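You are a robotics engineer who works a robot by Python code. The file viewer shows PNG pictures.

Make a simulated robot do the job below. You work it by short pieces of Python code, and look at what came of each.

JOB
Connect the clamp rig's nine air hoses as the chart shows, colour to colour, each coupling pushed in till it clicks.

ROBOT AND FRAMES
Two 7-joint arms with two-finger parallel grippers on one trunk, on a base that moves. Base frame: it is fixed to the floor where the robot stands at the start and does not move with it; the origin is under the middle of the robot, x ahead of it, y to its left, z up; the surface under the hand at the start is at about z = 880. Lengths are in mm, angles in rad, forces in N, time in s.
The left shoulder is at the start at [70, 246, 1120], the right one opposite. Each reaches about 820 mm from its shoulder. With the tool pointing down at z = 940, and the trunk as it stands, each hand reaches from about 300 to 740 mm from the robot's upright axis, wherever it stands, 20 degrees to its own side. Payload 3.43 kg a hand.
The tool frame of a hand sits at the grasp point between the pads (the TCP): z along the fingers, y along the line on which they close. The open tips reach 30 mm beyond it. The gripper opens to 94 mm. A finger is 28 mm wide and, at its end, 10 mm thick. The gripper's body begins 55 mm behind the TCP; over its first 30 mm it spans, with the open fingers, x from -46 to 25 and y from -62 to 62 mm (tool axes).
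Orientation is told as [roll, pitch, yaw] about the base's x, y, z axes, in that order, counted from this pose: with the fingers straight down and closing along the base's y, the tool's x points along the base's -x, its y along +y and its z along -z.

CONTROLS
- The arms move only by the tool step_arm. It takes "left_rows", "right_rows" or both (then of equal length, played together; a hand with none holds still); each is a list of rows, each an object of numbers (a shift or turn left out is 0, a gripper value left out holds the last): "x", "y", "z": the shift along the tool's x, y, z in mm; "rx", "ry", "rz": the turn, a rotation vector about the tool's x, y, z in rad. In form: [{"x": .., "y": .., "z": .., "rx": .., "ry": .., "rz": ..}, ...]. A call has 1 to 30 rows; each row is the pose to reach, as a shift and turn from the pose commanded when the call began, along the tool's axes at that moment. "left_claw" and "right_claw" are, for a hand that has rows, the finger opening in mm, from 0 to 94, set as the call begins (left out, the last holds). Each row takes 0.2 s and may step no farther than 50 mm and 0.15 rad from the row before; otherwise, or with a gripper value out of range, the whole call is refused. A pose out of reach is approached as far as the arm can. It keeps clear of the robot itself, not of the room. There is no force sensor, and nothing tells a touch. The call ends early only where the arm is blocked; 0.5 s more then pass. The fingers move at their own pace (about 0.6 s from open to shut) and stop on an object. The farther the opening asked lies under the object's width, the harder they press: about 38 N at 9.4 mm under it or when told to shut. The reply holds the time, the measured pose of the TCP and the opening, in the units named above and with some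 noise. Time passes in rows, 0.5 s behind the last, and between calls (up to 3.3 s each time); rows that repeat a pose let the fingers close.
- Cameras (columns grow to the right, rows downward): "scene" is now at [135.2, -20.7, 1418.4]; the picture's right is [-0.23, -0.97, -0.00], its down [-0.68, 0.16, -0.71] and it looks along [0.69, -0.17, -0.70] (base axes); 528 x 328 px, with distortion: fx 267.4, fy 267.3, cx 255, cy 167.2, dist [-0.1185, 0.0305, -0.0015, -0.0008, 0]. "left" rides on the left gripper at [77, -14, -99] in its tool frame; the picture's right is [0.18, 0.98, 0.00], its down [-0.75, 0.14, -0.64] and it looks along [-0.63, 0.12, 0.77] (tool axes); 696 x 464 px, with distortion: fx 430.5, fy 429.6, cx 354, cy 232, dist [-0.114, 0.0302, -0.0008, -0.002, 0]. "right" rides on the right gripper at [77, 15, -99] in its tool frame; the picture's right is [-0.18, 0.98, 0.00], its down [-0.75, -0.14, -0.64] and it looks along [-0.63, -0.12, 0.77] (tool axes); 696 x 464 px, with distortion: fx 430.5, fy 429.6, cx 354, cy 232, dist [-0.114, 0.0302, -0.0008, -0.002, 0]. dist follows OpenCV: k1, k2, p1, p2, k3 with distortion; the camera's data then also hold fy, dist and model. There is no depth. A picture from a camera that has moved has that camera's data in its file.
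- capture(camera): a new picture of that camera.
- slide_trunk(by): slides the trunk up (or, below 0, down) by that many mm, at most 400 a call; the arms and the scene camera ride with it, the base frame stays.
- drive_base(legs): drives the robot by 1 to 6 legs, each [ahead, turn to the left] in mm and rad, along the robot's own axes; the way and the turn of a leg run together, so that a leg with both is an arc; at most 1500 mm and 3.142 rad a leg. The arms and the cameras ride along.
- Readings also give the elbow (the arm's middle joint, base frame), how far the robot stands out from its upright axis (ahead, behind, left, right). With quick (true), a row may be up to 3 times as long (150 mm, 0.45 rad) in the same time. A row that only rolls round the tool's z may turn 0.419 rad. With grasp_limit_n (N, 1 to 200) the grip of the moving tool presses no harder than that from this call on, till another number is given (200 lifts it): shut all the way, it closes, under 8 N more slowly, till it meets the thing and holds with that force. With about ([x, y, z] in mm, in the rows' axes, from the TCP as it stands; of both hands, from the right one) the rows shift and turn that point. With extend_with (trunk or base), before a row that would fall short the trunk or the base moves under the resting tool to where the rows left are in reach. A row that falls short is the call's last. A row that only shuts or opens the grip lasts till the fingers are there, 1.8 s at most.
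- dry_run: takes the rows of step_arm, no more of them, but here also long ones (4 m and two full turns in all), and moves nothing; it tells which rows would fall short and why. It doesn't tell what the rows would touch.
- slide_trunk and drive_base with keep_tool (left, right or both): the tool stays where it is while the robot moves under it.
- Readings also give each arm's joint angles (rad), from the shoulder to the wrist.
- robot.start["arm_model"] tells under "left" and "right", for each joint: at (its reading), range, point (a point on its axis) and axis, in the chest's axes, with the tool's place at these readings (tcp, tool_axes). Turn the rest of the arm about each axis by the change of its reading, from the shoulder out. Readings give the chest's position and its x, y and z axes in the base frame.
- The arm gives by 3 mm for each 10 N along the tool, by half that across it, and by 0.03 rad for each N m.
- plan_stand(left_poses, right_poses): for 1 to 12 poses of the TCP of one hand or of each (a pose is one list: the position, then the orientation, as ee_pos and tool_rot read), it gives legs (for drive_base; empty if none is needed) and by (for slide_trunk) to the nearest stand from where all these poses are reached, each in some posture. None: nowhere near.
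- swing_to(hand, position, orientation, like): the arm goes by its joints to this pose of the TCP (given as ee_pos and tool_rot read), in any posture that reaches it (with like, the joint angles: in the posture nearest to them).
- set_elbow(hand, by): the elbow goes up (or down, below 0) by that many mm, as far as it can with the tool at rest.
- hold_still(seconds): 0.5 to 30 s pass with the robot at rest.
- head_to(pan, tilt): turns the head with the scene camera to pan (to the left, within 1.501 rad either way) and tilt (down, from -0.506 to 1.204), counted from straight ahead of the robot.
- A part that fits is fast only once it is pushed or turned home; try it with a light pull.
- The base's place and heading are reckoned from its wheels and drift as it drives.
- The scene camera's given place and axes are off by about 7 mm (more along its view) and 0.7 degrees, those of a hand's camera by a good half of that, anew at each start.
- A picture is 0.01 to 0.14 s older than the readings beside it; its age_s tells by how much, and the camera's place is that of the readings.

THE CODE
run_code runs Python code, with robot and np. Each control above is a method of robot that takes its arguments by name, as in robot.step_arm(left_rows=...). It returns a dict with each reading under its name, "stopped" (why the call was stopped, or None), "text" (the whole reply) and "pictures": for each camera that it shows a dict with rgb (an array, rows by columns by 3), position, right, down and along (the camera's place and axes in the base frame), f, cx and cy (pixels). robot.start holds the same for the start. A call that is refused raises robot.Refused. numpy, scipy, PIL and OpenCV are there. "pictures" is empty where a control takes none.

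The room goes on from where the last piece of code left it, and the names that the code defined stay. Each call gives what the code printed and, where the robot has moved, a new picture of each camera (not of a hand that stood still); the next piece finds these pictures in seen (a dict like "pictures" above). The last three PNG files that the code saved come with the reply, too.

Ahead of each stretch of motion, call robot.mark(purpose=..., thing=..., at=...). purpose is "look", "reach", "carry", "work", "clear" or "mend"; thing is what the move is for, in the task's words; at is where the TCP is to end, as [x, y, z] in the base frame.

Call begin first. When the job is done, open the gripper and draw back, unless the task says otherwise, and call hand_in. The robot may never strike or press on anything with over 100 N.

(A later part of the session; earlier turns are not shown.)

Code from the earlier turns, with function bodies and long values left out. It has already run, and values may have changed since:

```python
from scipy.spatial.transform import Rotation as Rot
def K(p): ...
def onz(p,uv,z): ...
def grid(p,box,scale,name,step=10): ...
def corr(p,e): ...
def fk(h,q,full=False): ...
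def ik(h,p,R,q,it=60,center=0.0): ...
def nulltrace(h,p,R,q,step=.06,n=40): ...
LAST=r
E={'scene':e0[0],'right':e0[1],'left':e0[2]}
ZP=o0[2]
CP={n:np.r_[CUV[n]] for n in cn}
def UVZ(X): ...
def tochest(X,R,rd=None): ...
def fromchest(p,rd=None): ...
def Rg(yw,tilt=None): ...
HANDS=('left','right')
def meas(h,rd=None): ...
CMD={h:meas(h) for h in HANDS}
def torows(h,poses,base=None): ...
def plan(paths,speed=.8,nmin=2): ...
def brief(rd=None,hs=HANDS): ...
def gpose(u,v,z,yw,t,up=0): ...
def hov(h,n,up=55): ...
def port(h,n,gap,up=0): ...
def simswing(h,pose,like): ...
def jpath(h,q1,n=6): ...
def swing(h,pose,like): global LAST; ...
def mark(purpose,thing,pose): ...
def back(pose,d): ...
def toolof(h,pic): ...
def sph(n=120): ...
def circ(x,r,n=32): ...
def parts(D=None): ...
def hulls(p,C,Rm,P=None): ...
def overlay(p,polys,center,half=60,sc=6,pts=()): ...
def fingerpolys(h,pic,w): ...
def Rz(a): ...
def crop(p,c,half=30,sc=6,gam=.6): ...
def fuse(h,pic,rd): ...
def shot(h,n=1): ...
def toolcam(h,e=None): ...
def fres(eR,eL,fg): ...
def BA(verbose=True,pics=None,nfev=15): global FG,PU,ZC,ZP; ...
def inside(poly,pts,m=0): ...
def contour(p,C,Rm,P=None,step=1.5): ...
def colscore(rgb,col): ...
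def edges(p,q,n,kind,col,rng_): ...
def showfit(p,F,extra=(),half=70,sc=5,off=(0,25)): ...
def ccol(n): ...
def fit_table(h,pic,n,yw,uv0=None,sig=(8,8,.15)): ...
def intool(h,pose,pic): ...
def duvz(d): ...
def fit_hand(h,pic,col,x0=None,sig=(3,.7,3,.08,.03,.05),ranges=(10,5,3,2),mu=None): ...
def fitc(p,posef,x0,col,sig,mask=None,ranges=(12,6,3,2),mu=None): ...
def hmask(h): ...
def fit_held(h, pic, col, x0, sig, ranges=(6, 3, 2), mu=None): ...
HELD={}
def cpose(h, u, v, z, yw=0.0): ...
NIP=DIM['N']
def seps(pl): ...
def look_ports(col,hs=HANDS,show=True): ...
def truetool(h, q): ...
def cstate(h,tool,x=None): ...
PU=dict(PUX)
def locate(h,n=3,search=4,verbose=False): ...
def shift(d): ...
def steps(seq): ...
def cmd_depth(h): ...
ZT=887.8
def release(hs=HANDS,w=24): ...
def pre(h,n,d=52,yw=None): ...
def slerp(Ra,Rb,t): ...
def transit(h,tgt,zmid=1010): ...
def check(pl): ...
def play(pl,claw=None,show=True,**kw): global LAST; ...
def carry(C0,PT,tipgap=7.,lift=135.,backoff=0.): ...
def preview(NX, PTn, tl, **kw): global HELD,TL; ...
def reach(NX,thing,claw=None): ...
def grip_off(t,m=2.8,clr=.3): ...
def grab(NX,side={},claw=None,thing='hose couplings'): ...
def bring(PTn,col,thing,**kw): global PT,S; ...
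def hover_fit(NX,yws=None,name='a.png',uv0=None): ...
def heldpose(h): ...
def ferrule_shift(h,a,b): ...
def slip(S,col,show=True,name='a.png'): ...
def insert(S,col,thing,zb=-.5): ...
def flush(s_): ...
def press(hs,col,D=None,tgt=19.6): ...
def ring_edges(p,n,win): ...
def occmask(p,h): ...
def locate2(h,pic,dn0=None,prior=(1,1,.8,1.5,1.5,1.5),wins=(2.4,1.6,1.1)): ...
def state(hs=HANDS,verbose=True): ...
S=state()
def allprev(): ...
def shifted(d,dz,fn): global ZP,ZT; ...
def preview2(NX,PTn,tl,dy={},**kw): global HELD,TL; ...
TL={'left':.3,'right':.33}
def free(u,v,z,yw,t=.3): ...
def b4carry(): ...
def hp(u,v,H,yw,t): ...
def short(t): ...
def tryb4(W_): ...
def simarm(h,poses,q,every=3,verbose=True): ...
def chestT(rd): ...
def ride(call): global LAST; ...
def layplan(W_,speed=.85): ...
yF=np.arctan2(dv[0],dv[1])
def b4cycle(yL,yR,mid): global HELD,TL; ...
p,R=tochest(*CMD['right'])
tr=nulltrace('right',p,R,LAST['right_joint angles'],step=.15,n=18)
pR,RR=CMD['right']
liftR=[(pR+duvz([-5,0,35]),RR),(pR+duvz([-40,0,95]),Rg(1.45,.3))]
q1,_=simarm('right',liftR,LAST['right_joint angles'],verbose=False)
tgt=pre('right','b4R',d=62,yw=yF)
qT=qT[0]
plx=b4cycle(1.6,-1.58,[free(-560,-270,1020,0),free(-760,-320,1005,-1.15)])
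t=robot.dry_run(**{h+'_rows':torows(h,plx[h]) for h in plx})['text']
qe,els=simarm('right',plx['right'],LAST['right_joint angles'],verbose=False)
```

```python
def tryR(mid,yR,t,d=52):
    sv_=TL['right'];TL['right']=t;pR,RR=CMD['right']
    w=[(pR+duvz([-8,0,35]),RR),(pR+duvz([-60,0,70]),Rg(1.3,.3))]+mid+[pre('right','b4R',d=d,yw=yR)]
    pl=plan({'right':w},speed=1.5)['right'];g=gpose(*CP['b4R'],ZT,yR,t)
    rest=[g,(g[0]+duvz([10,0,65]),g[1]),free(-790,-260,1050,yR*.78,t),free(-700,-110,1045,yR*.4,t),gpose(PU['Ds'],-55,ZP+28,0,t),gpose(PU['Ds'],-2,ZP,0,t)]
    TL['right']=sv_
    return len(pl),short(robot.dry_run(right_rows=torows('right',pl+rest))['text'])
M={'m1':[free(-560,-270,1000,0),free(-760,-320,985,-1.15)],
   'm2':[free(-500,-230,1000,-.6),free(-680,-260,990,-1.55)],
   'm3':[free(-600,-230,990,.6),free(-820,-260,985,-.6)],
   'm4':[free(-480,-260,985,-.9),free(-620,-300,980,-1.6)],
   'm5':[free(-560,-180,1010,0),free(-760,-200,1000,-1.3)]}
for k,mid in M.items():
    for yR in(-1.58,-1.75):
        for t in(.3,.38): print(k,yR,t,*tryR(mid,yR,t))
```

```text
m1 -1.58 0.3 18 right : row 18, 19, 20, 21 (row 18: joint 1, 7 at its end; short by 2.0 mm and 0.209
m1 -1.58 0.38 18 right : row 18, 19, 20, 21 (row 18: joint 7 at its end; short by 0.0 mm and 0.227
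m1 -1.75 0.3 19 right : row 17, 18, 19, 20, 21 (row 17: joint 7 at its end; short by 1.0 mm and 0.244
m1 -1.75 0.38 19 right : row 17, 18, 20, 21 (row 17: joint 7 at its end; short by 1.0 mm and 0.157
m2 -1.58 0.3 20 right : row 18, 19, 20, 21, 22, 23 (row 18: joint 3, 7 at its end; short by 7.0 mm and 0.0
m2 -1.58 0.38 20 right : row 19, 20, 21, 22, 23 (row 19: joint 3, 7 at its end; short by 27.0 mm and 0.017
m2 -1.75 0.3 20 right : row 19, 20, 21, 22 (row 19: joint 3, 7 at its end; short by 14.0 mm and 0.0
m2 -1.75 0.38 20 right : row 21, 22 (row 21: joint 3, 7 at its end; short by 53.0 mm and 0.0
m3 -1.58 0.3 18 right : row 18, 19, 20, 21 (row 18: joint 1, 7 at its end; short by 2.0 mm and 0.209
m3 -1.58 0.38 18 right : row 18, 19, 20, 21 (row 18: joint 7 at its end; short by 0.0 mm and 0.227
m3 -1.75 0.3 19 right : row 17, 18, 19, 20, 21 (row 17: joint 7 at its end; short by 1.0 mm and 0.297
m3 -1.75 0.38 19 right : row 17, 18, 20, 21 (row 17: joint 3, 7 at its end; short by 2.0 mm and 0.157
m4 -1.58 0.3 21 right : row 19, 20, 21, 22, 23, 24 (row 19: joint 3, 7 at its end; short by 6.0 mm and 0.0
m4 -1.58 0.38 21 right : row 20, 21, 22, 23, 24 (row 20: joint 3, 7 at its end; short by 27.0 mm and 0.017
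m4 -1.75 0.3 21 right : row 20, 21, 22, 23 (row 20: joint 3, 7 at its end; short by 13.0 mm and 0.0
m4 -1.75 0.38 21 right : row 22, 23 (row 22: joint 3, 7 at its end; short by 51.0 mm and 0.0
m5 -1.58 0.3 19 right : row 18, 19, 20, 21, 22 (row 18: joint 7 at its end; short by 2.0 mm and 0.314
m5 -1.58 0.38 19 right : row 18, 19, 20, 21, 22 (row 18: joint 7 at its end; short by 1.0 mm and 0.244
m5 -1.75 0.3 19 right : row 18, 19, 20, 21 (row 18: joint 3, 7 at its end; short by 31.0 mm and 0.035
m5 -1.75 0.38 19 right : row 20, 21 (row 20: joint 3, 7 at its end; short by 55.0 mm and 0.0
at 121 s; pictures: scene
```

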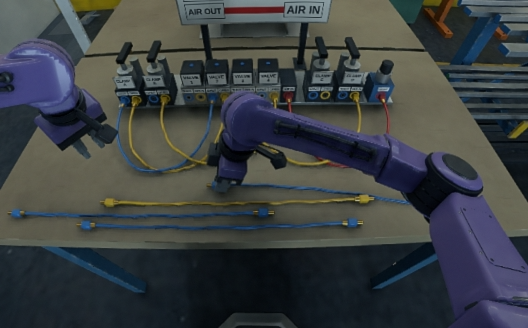

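```python
mark('reach','blue hose, far coupling (elbow raised to reach it)',CMD['right'])
LAST=robot.set_elbow(hand='right',by=240);brief(hs=['right']);print('elbow',UVZ(LAST['right_elbow']),LAST['stopped'])
for k,mid in M.items():
    for yR in(-1.6,-1.77):
        for t in(.3,): print(k,yR,t,*tryR(mid,yR,t))
```

```text
right uvz [-297.6 -269.4  915.9] lag [-0.9 -3.7  0.7] rotlag [-1.  0.  0.] grip 13.9 q [ 2.24 -0.    0.8   1.68 -0.34 -0.74 -0.5 ]
elbow [-593.8  -412.47 1284.1 ] None
m1 -1.6 0.3 18 right : row 17, 18, 19, 20, 21 (row 17: joint 1, 7 at its end; short by 1.0 mm and 0.279
m1 -1.77 0.3 19 right : row 17, 18, 19, 20, 21 (row 17: joint 7 at its end; short by 1.0 mm and 0.244
m2 -1.6 0.3 20 right : row 18, 19, 20, 21, 22, 23 (row 18: joint 3, 7 at its end; short by 5.0 mm and 0.0
m2 -1.77 0.3 20 right : row 19, 20, 21, 22 (row 19: joint 3, 7 at its end; short by 11.0 mm and 0.0
m3 -1.6 0.3 18 right : row 17, 18, 19, 20, 21 (row 17: joint 1, 7 at its end; short by 2.0 mm and 0.297
m3 -1.77 0.3 19 right : row 17, 18, 19, 20, 21 (row 17: joint 3, 7 at its end; short by 2.0 mm and 0.244
m4 -1.6 0.3 21 right : row 19, 20, 21, 22, 23, 24 (row 19: joint 3, 7 at its end; short by 5.0 mm and 0.0
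m4 -1.77 0.3 21 right : row 20, 21, 22, 23 (row 20: joint 7 at its end; short by 19.0 mm and 0.0
m5 -1.6 0.3 19 right : row 18, 19, 20, 21, 22 (row 18: joint 7 at its end; short by 2.0 mm and 0.314
m5 -1.77 0.3 19 right : row 18, 19, 20, 21 (row 18: joint 3, 7 at its end; short by 26.0 mm and 0.035
at 123 s; pictures: scene
```

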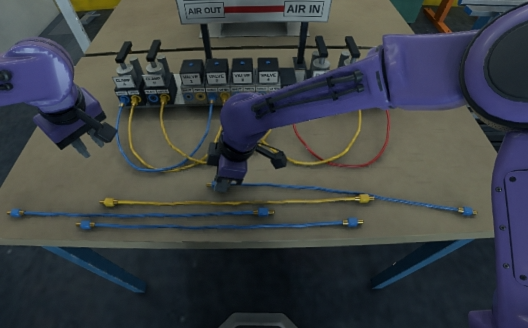

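```python
sc_=corr(shot('scene',3),E['scene']);grid(sc_,(340,170,500,240),8,'a.png')
Fp=UVZ(onz(sc_,[468,212],ZT))[:2];print(Fp,'check y4R',UVZ(onz(sc_,[363.5,198.3],ZT))[:2],CP['y4R'])
def tryall(uN,vN,yR,mid,t=.3):
    global TL,HELD
    N1=np.array([uN,vN]);d=(N1-Fp)/np.linalg.norm(N1-Fp);F1=N1-566*d
    pR,RR=CMD['right'];drag=[cpose('right',(uN-280)/2,vN,ZT+8,1.6),cpose('right',uN,vN,ZT+1,1.55)]
    sv_=(dict(TL),dict(HELD));TL={'left':.3,'right':t};CP['b4L'],CP['b4R']=N1,F1
    for h in HANDS:f_,d_=grip_off(TL[h]);HELD[h]=np.array([f_,0,-d_,0,0])
    yw={'left':1.55,'right':yR};C0={'left':np.r_[N1,1.55],'right':np.r_[F1,yR]};PTn={'left':'3s','right':'Ds'};cw=carry(C0,PTn,lift=145)
    away=free(uN+260,-250,1030,1.2)
    R_=drag+[(drag[-1][0]+duvz([-8,0,35]),drag[-1][1]),(drag[-1][0]+duvz([-60,0,75]),Rg(1.3,.3))]+[free(F1[0]+a,b,c,d_) for a,b,c,d_ in mid]+[pre('right','b4R',yw=yR)]
    L_=[away]*3+[free(uN+200,-255,1025,1.3),free(uN+90,-262,1015,1.45),free(uN,-266,1000,1.55),pre('left','b4L',yw=1.55)]
    paths={h:w+[gpose(*C0[h][:2],ZT,yw[h],TL[h])]+cw[h]+[cpose(h,PU[PTn[h]],-NIP+22,ZP)] for h,w in(('left',L_),('right',R_))}
    TL,HELD=sv_
    return F1.round(),round(float(np.arctan2(-d[0],-d[1])),2),short(robot.dry_run(**{h+'_rows':torows(h,w) for h,w in paths.items()})['text'])
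for uN in(-200,-160,-120):
    for yR in(-1.57,-1.72):
        print(uN,yR,*tryall(uN,-272,yR,[(280,-260,1005,0),(80,-310,995,-1.2)]))
```

```text
[-842.23 -357.03] check y4R [-607.08 -312.7 ] [-606.18 -311.  ]
-200 -1.57 [-761. -346.] -1.7 right : row 8, 9 (row 8: joint 3, 7 at its end; short by 36.0 mm and 0.0
-200 -1.72 [-761. -346.] -1.7 ok
-160 -1.57 [-722. -342.] -1.69 ok
-160 -1.72 [-722. -342.] -1.69 ok
-120 -1.57 [-682. -338.] -1.69 ok
-120 -1.72 [-682. -338.] -1.69 ok
at 123 s; pictures: scene, a.png
```

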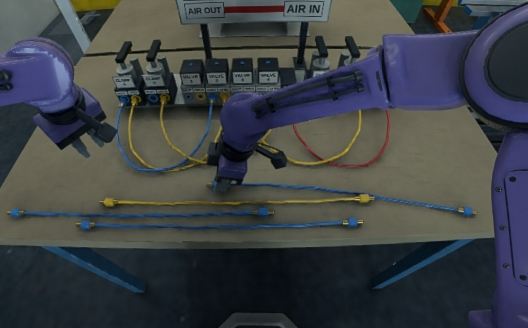

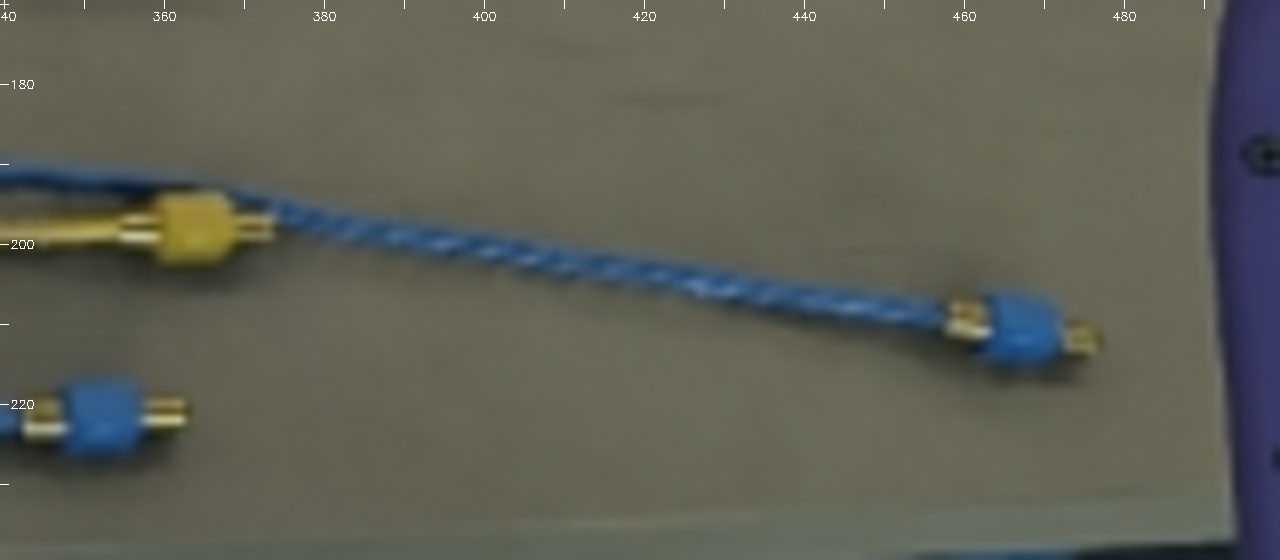

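```python
uN,vN=-160,-264
away=free(uN+250,-250,1030,1.2)
pl=plan({'right':[cpose('right',-250,vN,ZT+8,1.6),cpose('right',uN-20,vN,ZT+6,1.58),cpose('right',uN,vN,ZT+.3,1.57)],'left':[away]},speed=.6)
if check(pl):
    mark('carry','blue hose, slid left so that both ends are in reach',pl['right'][-1])
    play(pl)
    CP['b4L']=cstate('right',meas('right'))[2][:2]
    mark('clear','blue hose, near coupling',CMD['right'])
    play({'right':[CMD['right']]},claw={'right':26});print('elbow',UVZ(LAST['right_elbow']))
    sc_=corr(shot('scene',3),E['scene']);grid(sc_,(300,160,460,240),8,'a.png')
```

```text
7 rows: every row is in reach
right uvz [-179.5 -268.4  913.3] lag [-2.8 -4.2 -1.2] rotlag [-2. -4.  4.] grip 13.9 q [ 2.11 -0.32  0.89  1.29 -0.29 -0.87 -0.32]
left uvz [  84.7 -249.4 1028.6] lag [-5.3  0.6 -1.4] rotlag [-2. -4. -8.] grip 24.1 q [ 2.95  1.24  0.27  1.92 -0.95 -1.87  2.24]
right uvz [-178.4 -267.6  913.9] lag [-1.8 -3.4 -0.6] rotlag [-2. -5.  4.] grip 25.9 q [ 2.11 -0.32  0.89  1.29 -0.3  -0.87 -0.32]
elbow [-505.93 -409.1  1241.2 ]
at 126 s; pictures: scene, right, left, a.png
```

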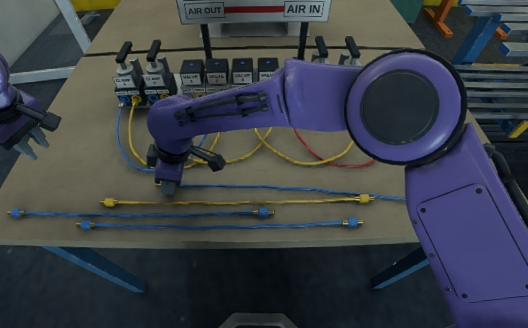

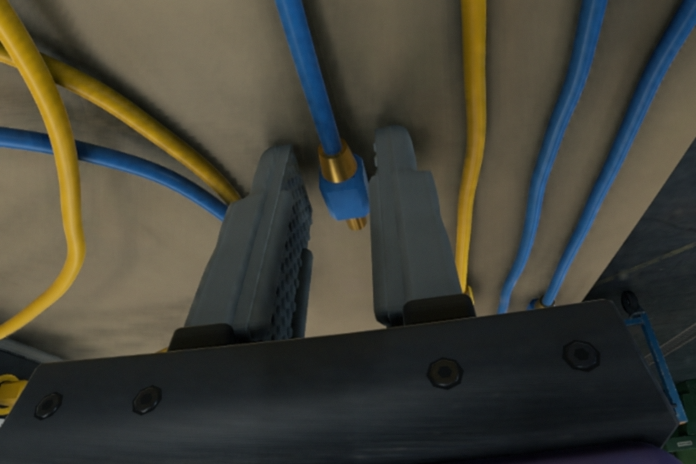

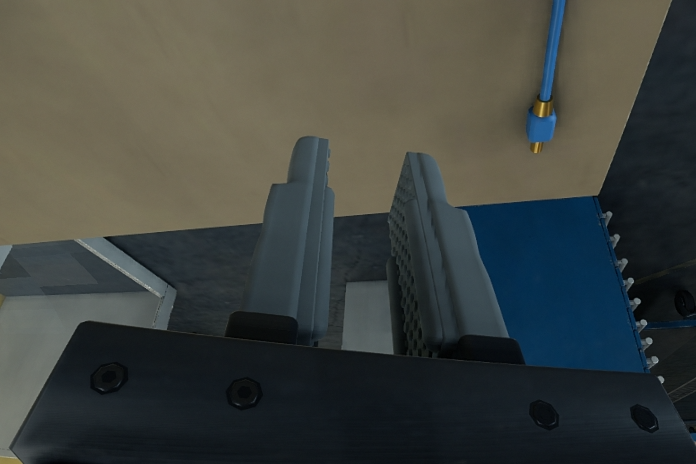

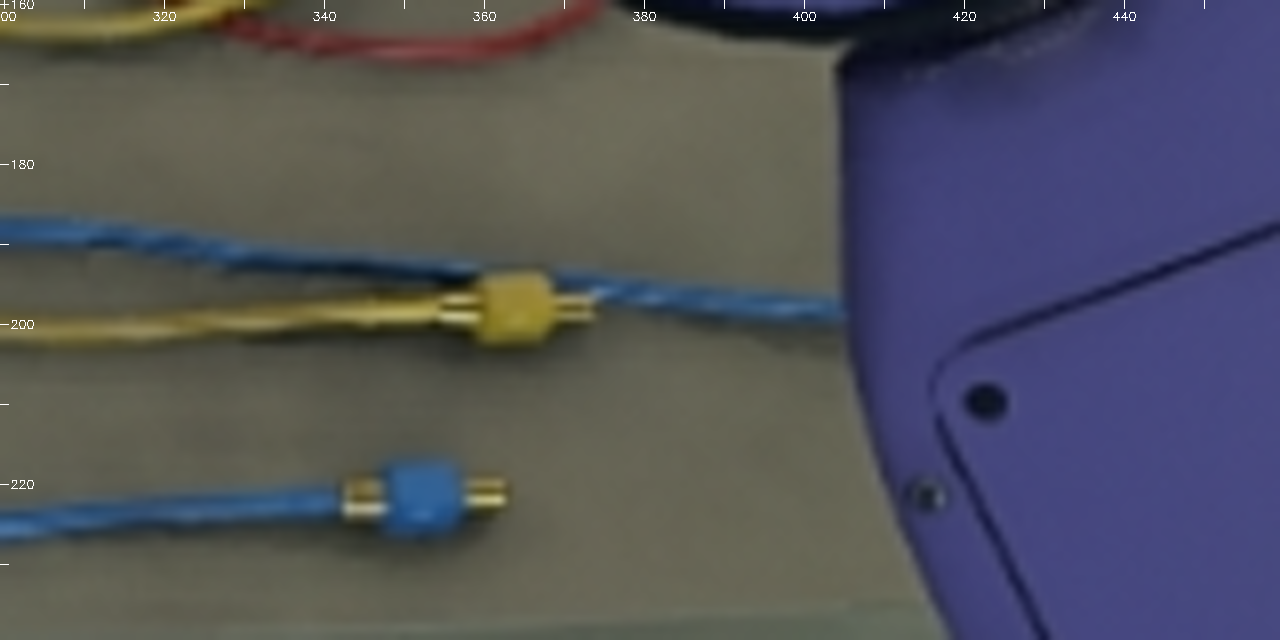

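```python
pts=np.array([UVZ(onz(sc_,uv,884.5))[:2] for uv in[(378,196),(404,198.3)]]);dv=pts[1]-pts[0];dv/=np.linalg.norm(dv);print(pts,CP['b4L'])
CP['b4R']=pts[1]+dv*(570-np.linalg.norm(pts[1]-CP['b4L']));yF=float(np.arctan2(dv[0],dv[1]));print(CP['b4R'],yF)
TL={'left':.3,'right':.3};pR,RR=CMD['right'];F1=CP['b4R']
tr={'right':[(pR+duvz([-8,0,35]),RR),(pR+duvz([-60,0,75]),Rg(1.3,.3)),free(F1[0]+280,-260,1005,0),free(F1[0]+80,-305,995,-1.2),pre('right','b4R',yw=yF)],
    'left':[free(-150,-262,1005,1.5),pre('left','b4L',yw=1.57)]}
pl=plan(tr,speed=.9)
NX={'left':'b4L','right':'b4R'}
if check(pl):
    mark('reach','blue hose, both couplings',gpose(*CP['b4R'],ZT,yF,.3))
    play(pl);print('elbow',UVZ(LAST['right_elbow']));hover_fit(NX,yws={'left':1.57,'right':yF})
```

```text
[[-643.52 -306.17]
 [-703.16 -314.32]] [-162.89 -268.13]
[-730.67 -318.08] -1.7065570442524975
28 rows: every row is in reach
right uvz [-703.3 -314.9  965.3] lag [-1.8 -0.8  2.2] rotlag [-6. -1.  4.] grip 25.9 q [ 2.85  0.14 -0.02  2.17 -0.39 -0.92  2.34]
left uvz [-194.6 -270.5  963.7] lag [-2.3 -2.4  0.6] rotlag [-5.  2. -3.] grip 24.1 q [ 2.57  0.25  0.52  1.98 -0.51 -1.27  2.88]
elbow [-657.67 -540.25 1385.5 ]
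left b4L [-163.47 -268.68    1.56  887.51] expected [-162.9 -268.1] 106 / 112 0.17
right b4R [-727.04 -318.93   -1.72  887.59] expected [-730.7 -318.1] 112 / 117 0.19
at 132 s; pictures: scene, right, left, a.png
```

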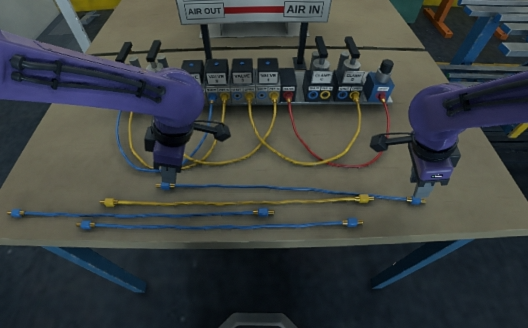

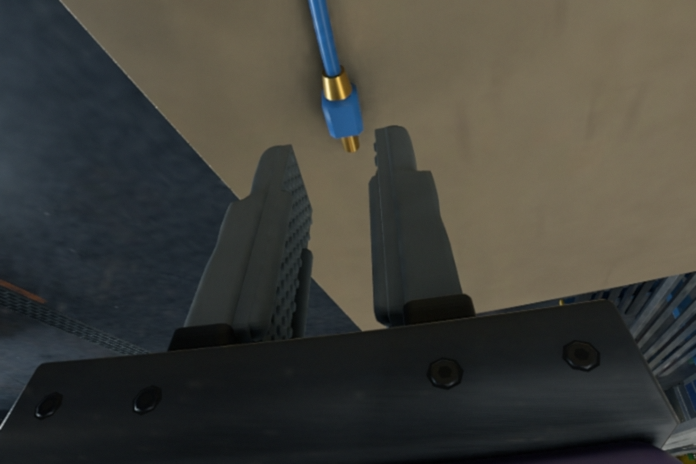

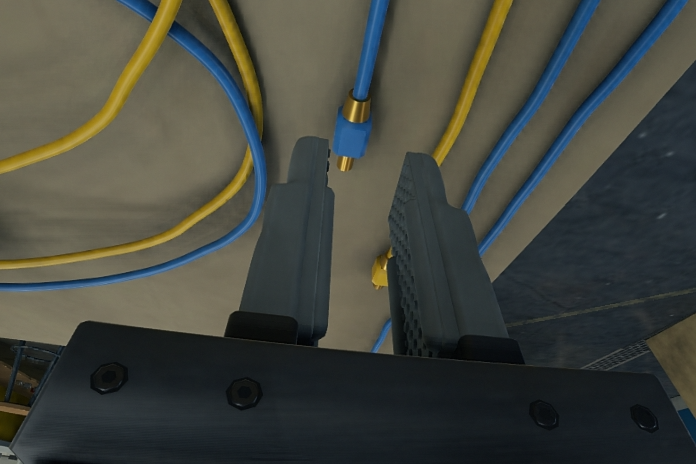

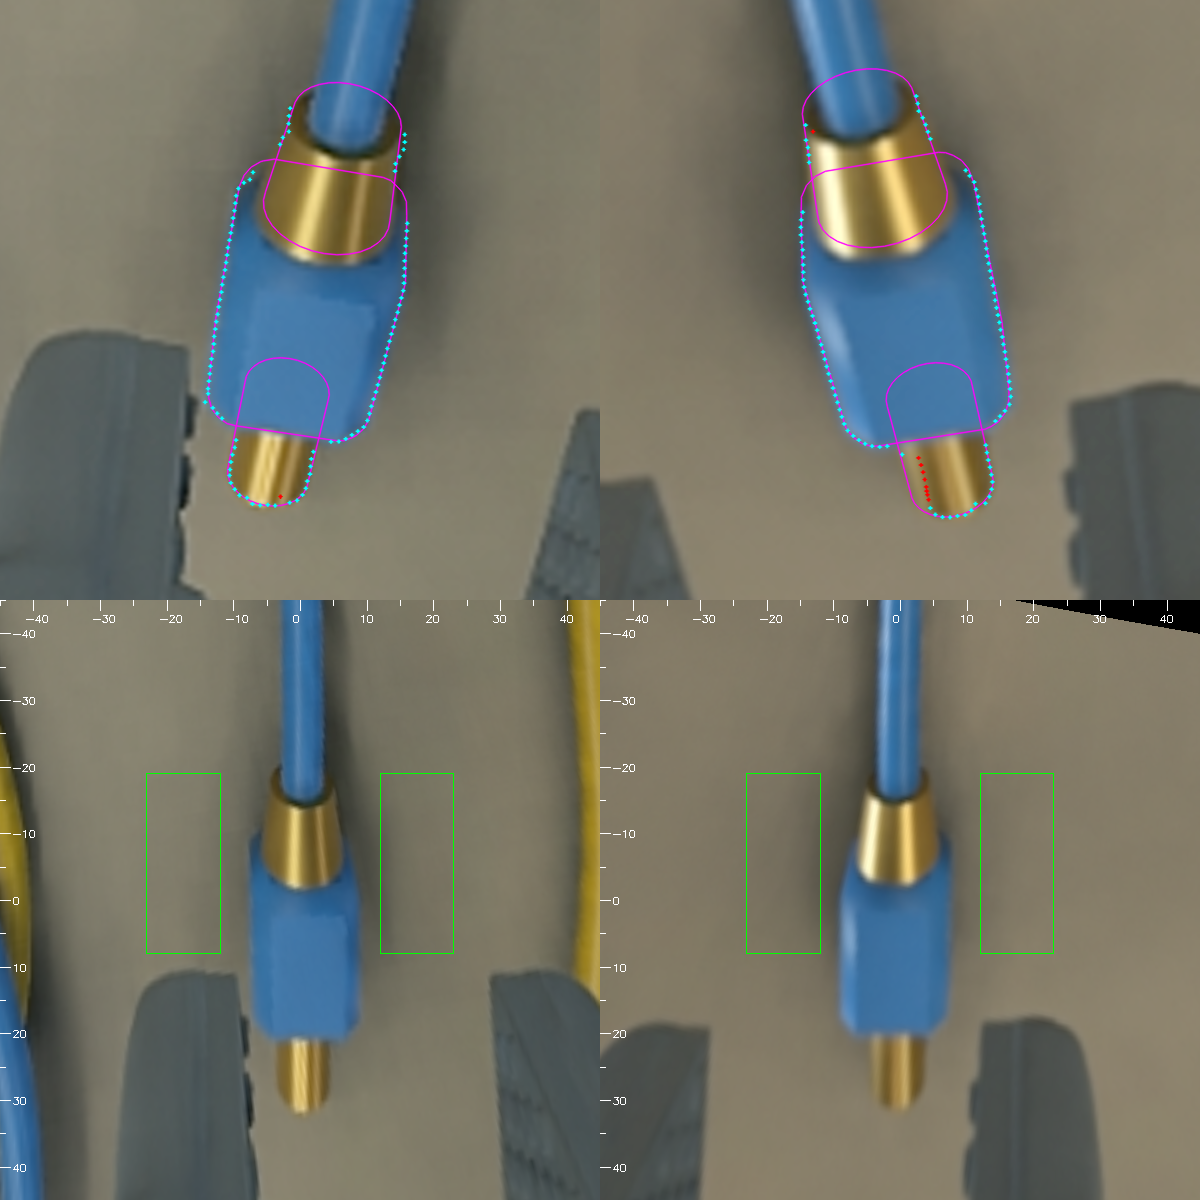

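```python
def rezero(h,d,w): CMD[h]=(CMD[h][0]+duvz(d),Rot.from_rotvec(np.array(w)/1000).as_matrix()@CMD[h][1])
rezero('left',[-2,-2,.8],[-3,0,-3]);rezero('right',[-1,-2.3,1.8],[-3,-1.5,2])
if grab(NX,thing='blue hose, both couplings'):
    bring({'left':'3s','right':'Ds'},'s','blue hose to valve 3 SHUT and clamp D SHUT',lift=145)
```

```text
6 rows: every row is in reach
left uvz [-177.6 -264.6  912.4] lag [-0.1  4.2 -1. ] rotlag [-5.  2.  1.] grip 24.1 q [ 2.55  0.04  0.33  1.99 -0.45 -0.97  2.66]
right uvz [-713.6 -316.1  913.3] lag [-0.4  0.7 -0.1] rotlag [ 4. -2.  1.] grip 25.5 q [ 2.7   0.14 -0.07  2.16 -0.5  -0.75  2.36]
left before closing: off by [-0.11  2.17  0.93] yaw 0.003 58 0.28
right before closing: off by [-0.26 -0.4   0.52] yaw 0.002 61 0.39
left uvz [-177.4 -264.8  912.4] lag [ 0.1  4.  -1. ] rotlag [-6.  2.  1.] grip 13.9 q [ 2.55  0.04  0.33  1.99 -0.45 -0.97  2.66]
right uvz [-713.2 -316.6  913.3] lag [-0.1  0.2 -0.1] rotlag [ 4. -0.  0.] grip 13.9 q [ 2.7   0.14 -0.06  2.16 -0.5  -0.75  2.36]
left held [ 14.83  -0.05 -24.91] [-0.    0.01] 56 0.43 nominal [14.  25.6]
right held [ 14.71  -0.13 -25.4 ] [-0.   -0.01] 43 0.47 nominal [14.  25.6]
21 rows: every row is in reach
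left uvz [-320.5  -44.   943.4] lag [ 0.2  1.6 -0.7] rotlag [ 2. -3. -2.] grip 13.9 q [ 1.96  0.06  0.82  1.02 -0.72 -1.19  1.1 ]
right uvz [-618.2  -44.3  945.1] lag [-2.2  1.2  0.5] rotlag [ 0.  4. -2.] grip 13.9 q [ 2.08  0.39  0.62  1.18 -0.64 -1.06  0.71]
left 3s tip-port [-0.01 -6.19 -0.01] axis [-2.  3.] by reading [ 0.2 -5.3 -0.5] arcs 8 med 0.06
right Ds tip-port [-1.58 -5.28 -0.07] axis [-1. -4.] by reading [-2.3 -5.9  0.4] arcs 3 med 0.05
left slip 0.12 match 0.61 (since grip)
right slip 0.12 match 0.5 (since grip)
every row is in reach
at 139 s; pictures: scene, right, left, b.png, a.png
```

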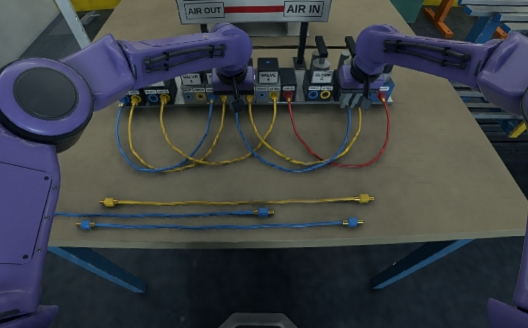

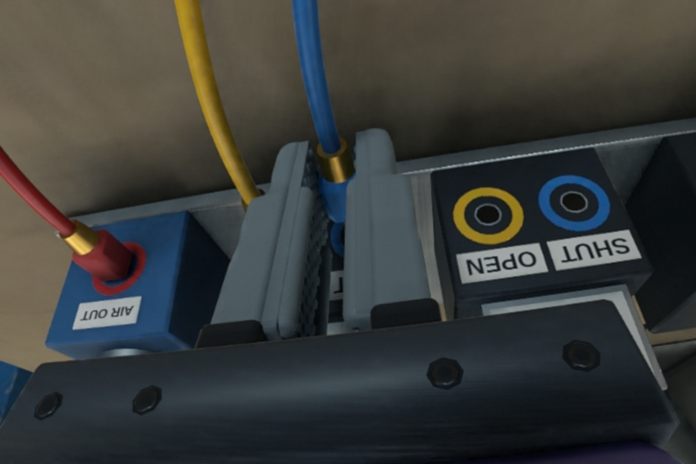

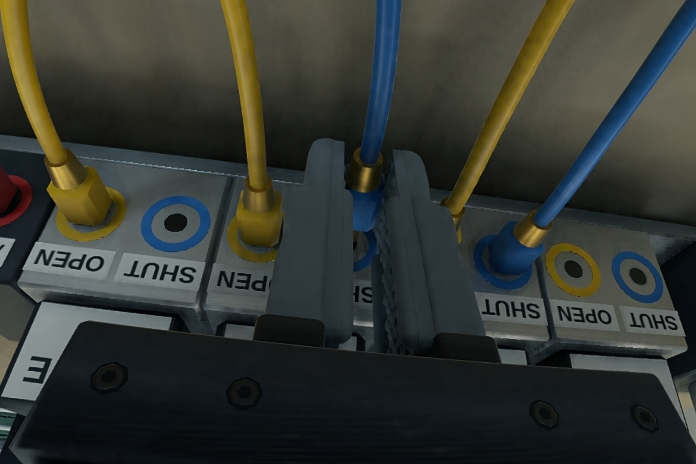

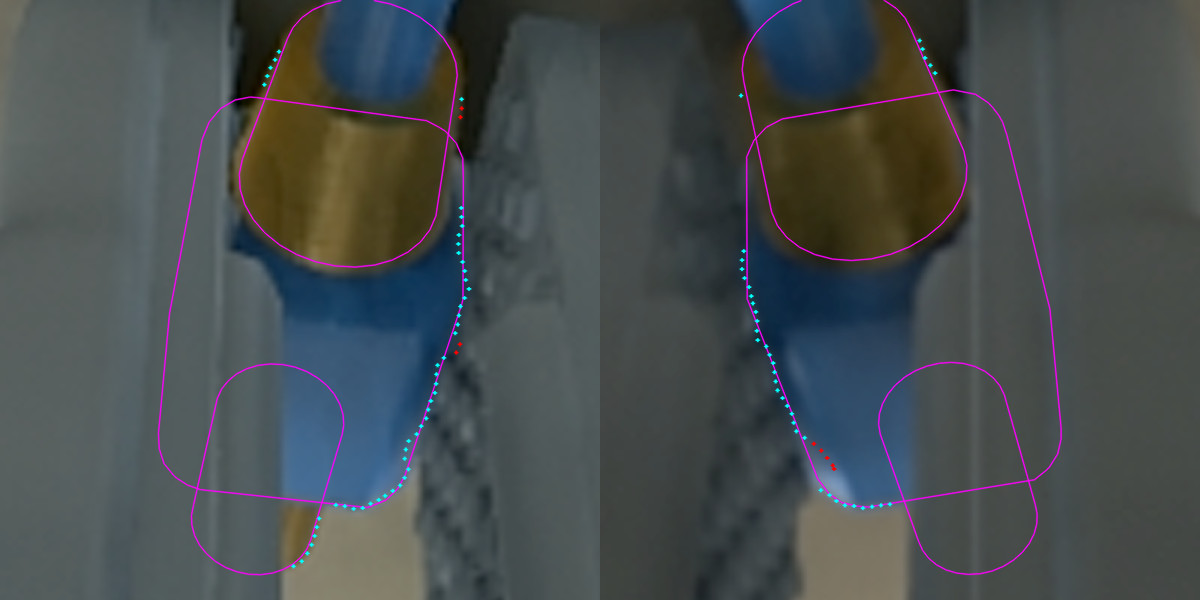

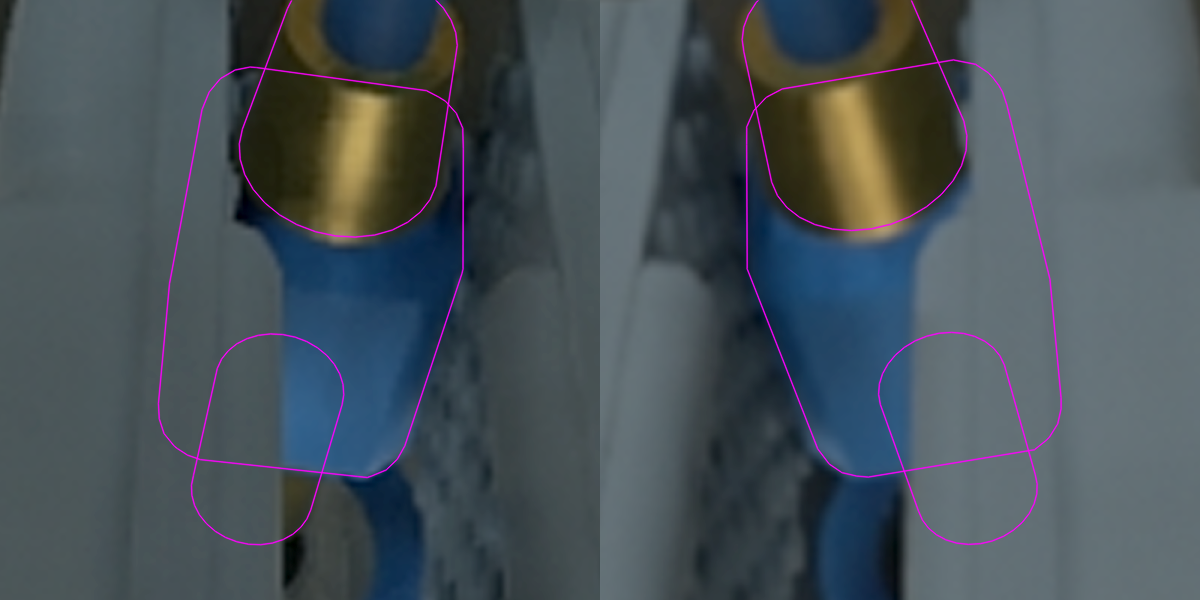

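```python
rezero('left',[0,.7,0],[0,0,0]);rezero('right',[0,.6,0],[0,0,0])
ok=insert(S,'s','blue hose couplings into valve 3 SHUT and clamp D SHUT',zb=-.6)
```

```text
left 3s tip-port [-0.08  3.42 -0.87] axis [-1.  1.] by reading [-1.6  3.7 -1.6] arcs 6 med 0.06
right Ds tip-port [ 0.11  4.19 -1.21] axis [-8. -3.] by reading [-0.3  3.8 -1. ] arcs 3 med 0.05
left slip 0.0 match 0.88 
right slip 0.0 match 0.93 
left 3s tip-port [-0.06 13.54 -0.88] axis [ -2. -11.] by reading [-1.1 14.  -0.9] arcs 6 med 0.06
right Ds tip-port [-0.   13.9  -1.15] axis [ -0. -11.] by reading [-1.  13.2 -1.7] arcs 3 med 0.05
left slip 0.12 match 0.71 
right slip -0.12 match 0.69 
left uvz [-321.9  -25.6  943. ] lag [-1.2  2.7 -0.5] rotlag [ 2. -9.  1.] grip 13.9 q [ 1.89  0.03  0.86  0.87 -0.71 -1.25  1.06]
right uvz [-617.   -25.4  942.9] lag [-2.6  2.4 -1.1] rotlag [-2. -5. -4.] grip 13.9 q [ 2.01  0.36  0.67  1.06 -0.64 -1.1   0.69]
left 3s tip-port [-0.06 13.5  -0.8 ] axis [-0.  8.] by reading [-1.1 13.2 -0.7] arcs 6 med 0.06
right Ds tip-port [ 0.01 13.94 -1.07] axis [-3.  5.] by reading [-1.2 13.2 -1.5] arcs 3 med 0.05
left slip 0.12 match 0.76 
right slip 0.0 match 0.71 
flush [12.3, 12.4]
HOLDS
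at 142 s; pictures: scene, right, left, a.png
```

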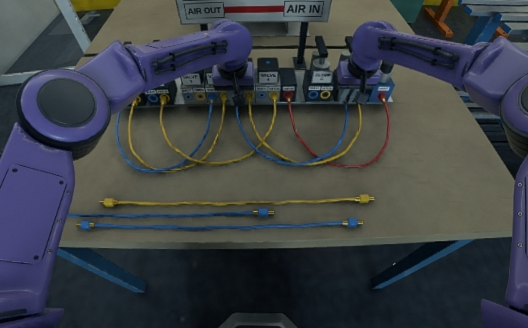

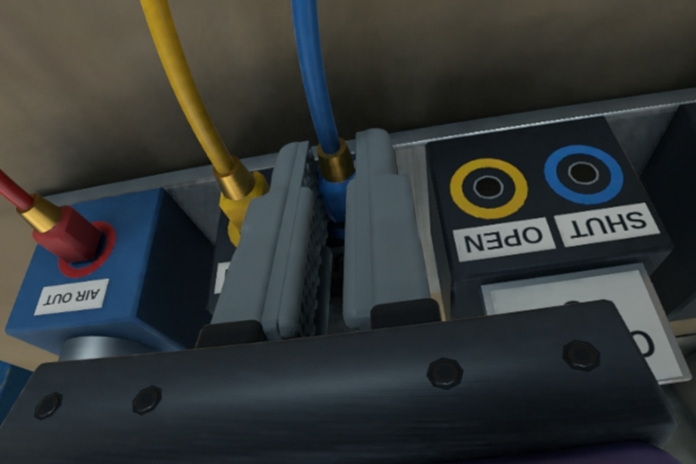

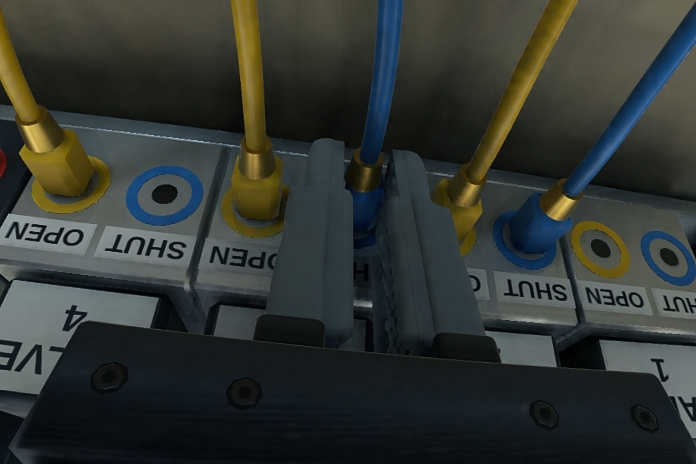

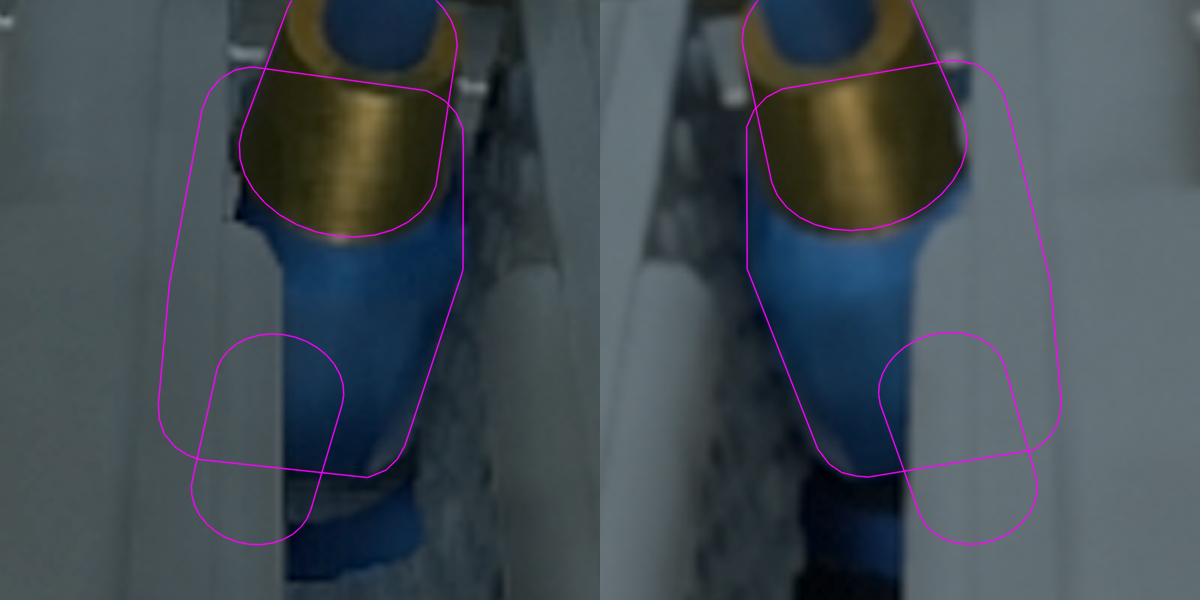

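```python
release()
NX={'left':'y4L','right':'y4R'}
t=preview2(NX,{'left':'1o','right':'Co'},TL,lift=145);print(t)
if t=='ok': reach(NX,'last yellow hose, both couplings');print([UVZ(LAST[h+'_elbow']).round() for h in HANDS])
```

```text
opened [24.0, 24.1]
ok
17 rows: every row is in reach
left uvz [ -67.2 -309.9  961.8] lag [ 0.7  1.1 -1.3] rotlag [-4. -1. -3.] grip 24.0 q [ 2.86  0.33  0.1   2.23 -0.61 -1.03  2.54]
right uvz [-576.9 -310.5  960.2] lag [-0.1  0.5 -2.9] rotlag [0. 1. 1.] grip 24.1 q [ 2.81 -0.04  0.29  2.14 -0.23 -0.95  2.44]
left y4L [ -39.46 -310.18    1.57  887.5 ] expected [ -38.4 -311. ] 115 / 115 0.19
right y4R [-605.78 -311.55   -1.57  887.14] expected [-606.2 -311. ] 113 / 113 0.22
[array([ -31., -532., 1379.]), array([-593., -528., 1388.])]
at 147 s; pictures: scene, right, left, a.png
```

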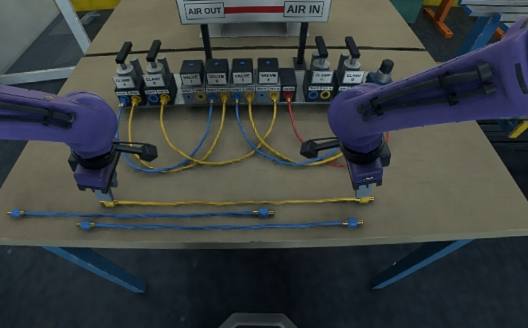

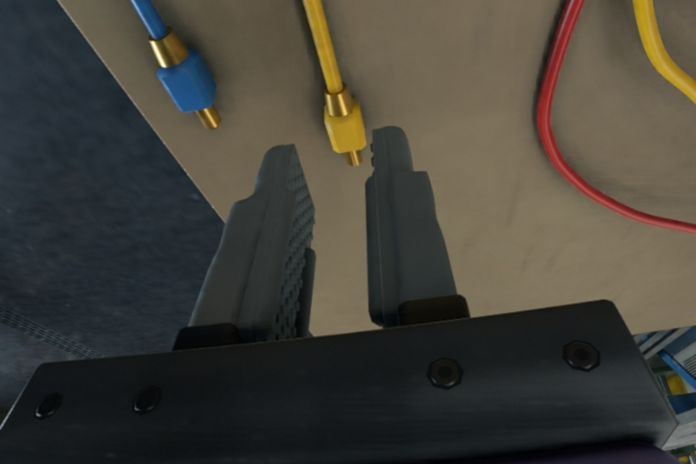

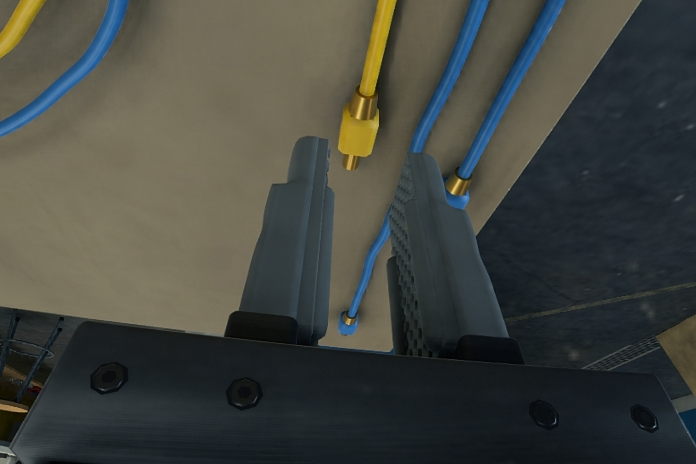

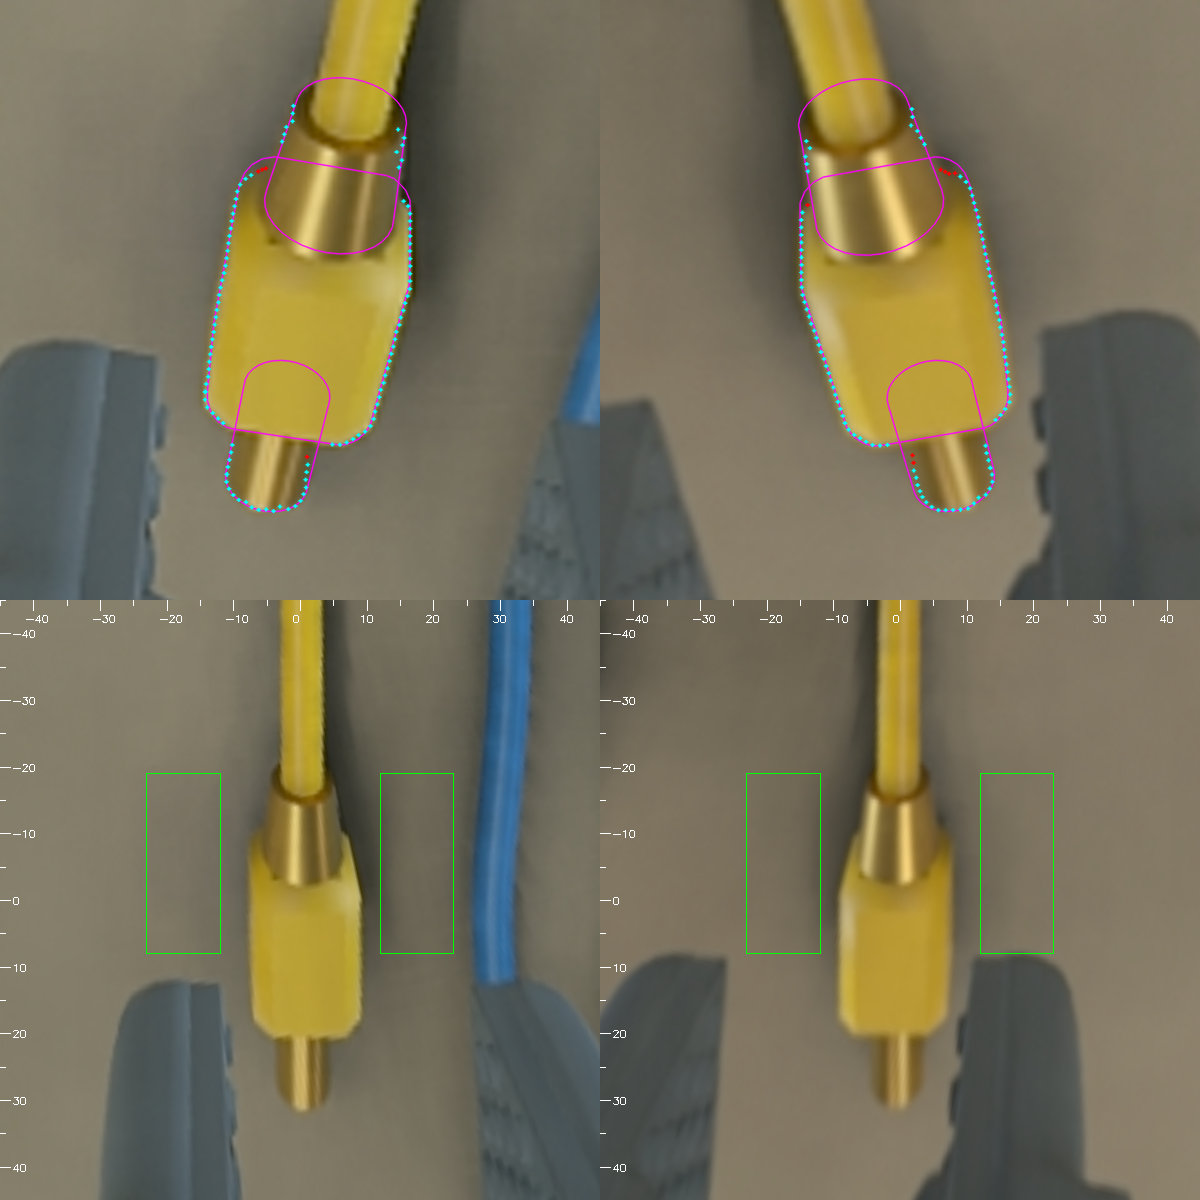

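```python
rezero('right',[0,0,-1.2],[0,0,0]);rezero('left',[0,0,-.3],[0,0,0])
if grab(NX,thing='last yellow hose, both couplings'):
    bring({'left':'1o','right':'Co'},'o','yellow hose to valve 1 OPEN and clamp C OPEN',lift=140)
```

```text
6 rows: every row is in reach
left uvz [ -53.8 -309.4  913.3] lag [-0.3  0.8 -0.1] rotlag [-4.  1. -2.] grip 24.0 q [ 2.72  0.33  0.06  2.23 -0.77 -0.88  2.58]
right uvz [-591.3 -312.5  912.9] lag [ 0.4 -0.9 -0.5] rotlag [0. 1. 1.] grip 24.1 q [ 2.69 -0.08  0.23  2.16 -0.34 -0.77  2.44]
left before closing: off by [0.08 1.16 0.1 ] yaw 0.001 59 0.28
right before closing: off by [0.79 1.96 0.77] yaw -0.001 59 0.22
left uvz [ -53.8 -309.3  913. ] lag [-0.3  0.9 -0.4] rotlag [-4. -1. -2.] grip 13.8 q [ 2.72  0.33  0.06  2.23 -0.77 -0.88  2.58]
right uvz [-591.3 -312.5  912.6] lag [ 0.4 -0.9 -0.8] rotlag [0. 1. 1.] grip 14.0 q [ 2.69 -0.08  0.23  2.16 -0.34 -0.77  2.44]
left held [ 15.16   0.07 -25.52] [-0.  0.] 54 0.49 nominal [14.  25.6]
right held [ 15.42  -0.1  -24.77] [-0.   -0.02] 51 0.37 nominal [14.  25.6]
20 rows: every row is in reach
left uvz [-221.   -43.9  944.6] lag [-1.9  2.1 -0.1] rotlag [3. 2. 2.] grip 13.8 q [ 2.03  0.31  0.79  1.21 -0.8  -1.14  1.02]
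right uvz [-565.5  -45.5  944.6] lag [0.7 0.7 0.7] rotlag [1. 1. 1.] grip 14.0 q [ 2.07  0.3   0.66  1.18 -0.65 -1.06  0.8 ]
left 1o tip-port [ 0.05 -6.11  0.41] axis [ 2. -2.] by reading [-1.8 -4.9 -0.1] arcs 7 med 0.07
right Co tip-port [ 1.2  -5.51  0.6 ] axis [ 1. -1.] by reading [ 0.8 -6.3  0.6] arcs 4 med 0.04
left slip 0.25 match 0.56 (since grip)
right slip -0.25 match 0.41 (since grip)
every row is in reach
at 154 s; pictures: scene, right, left, b.png, a.png
```

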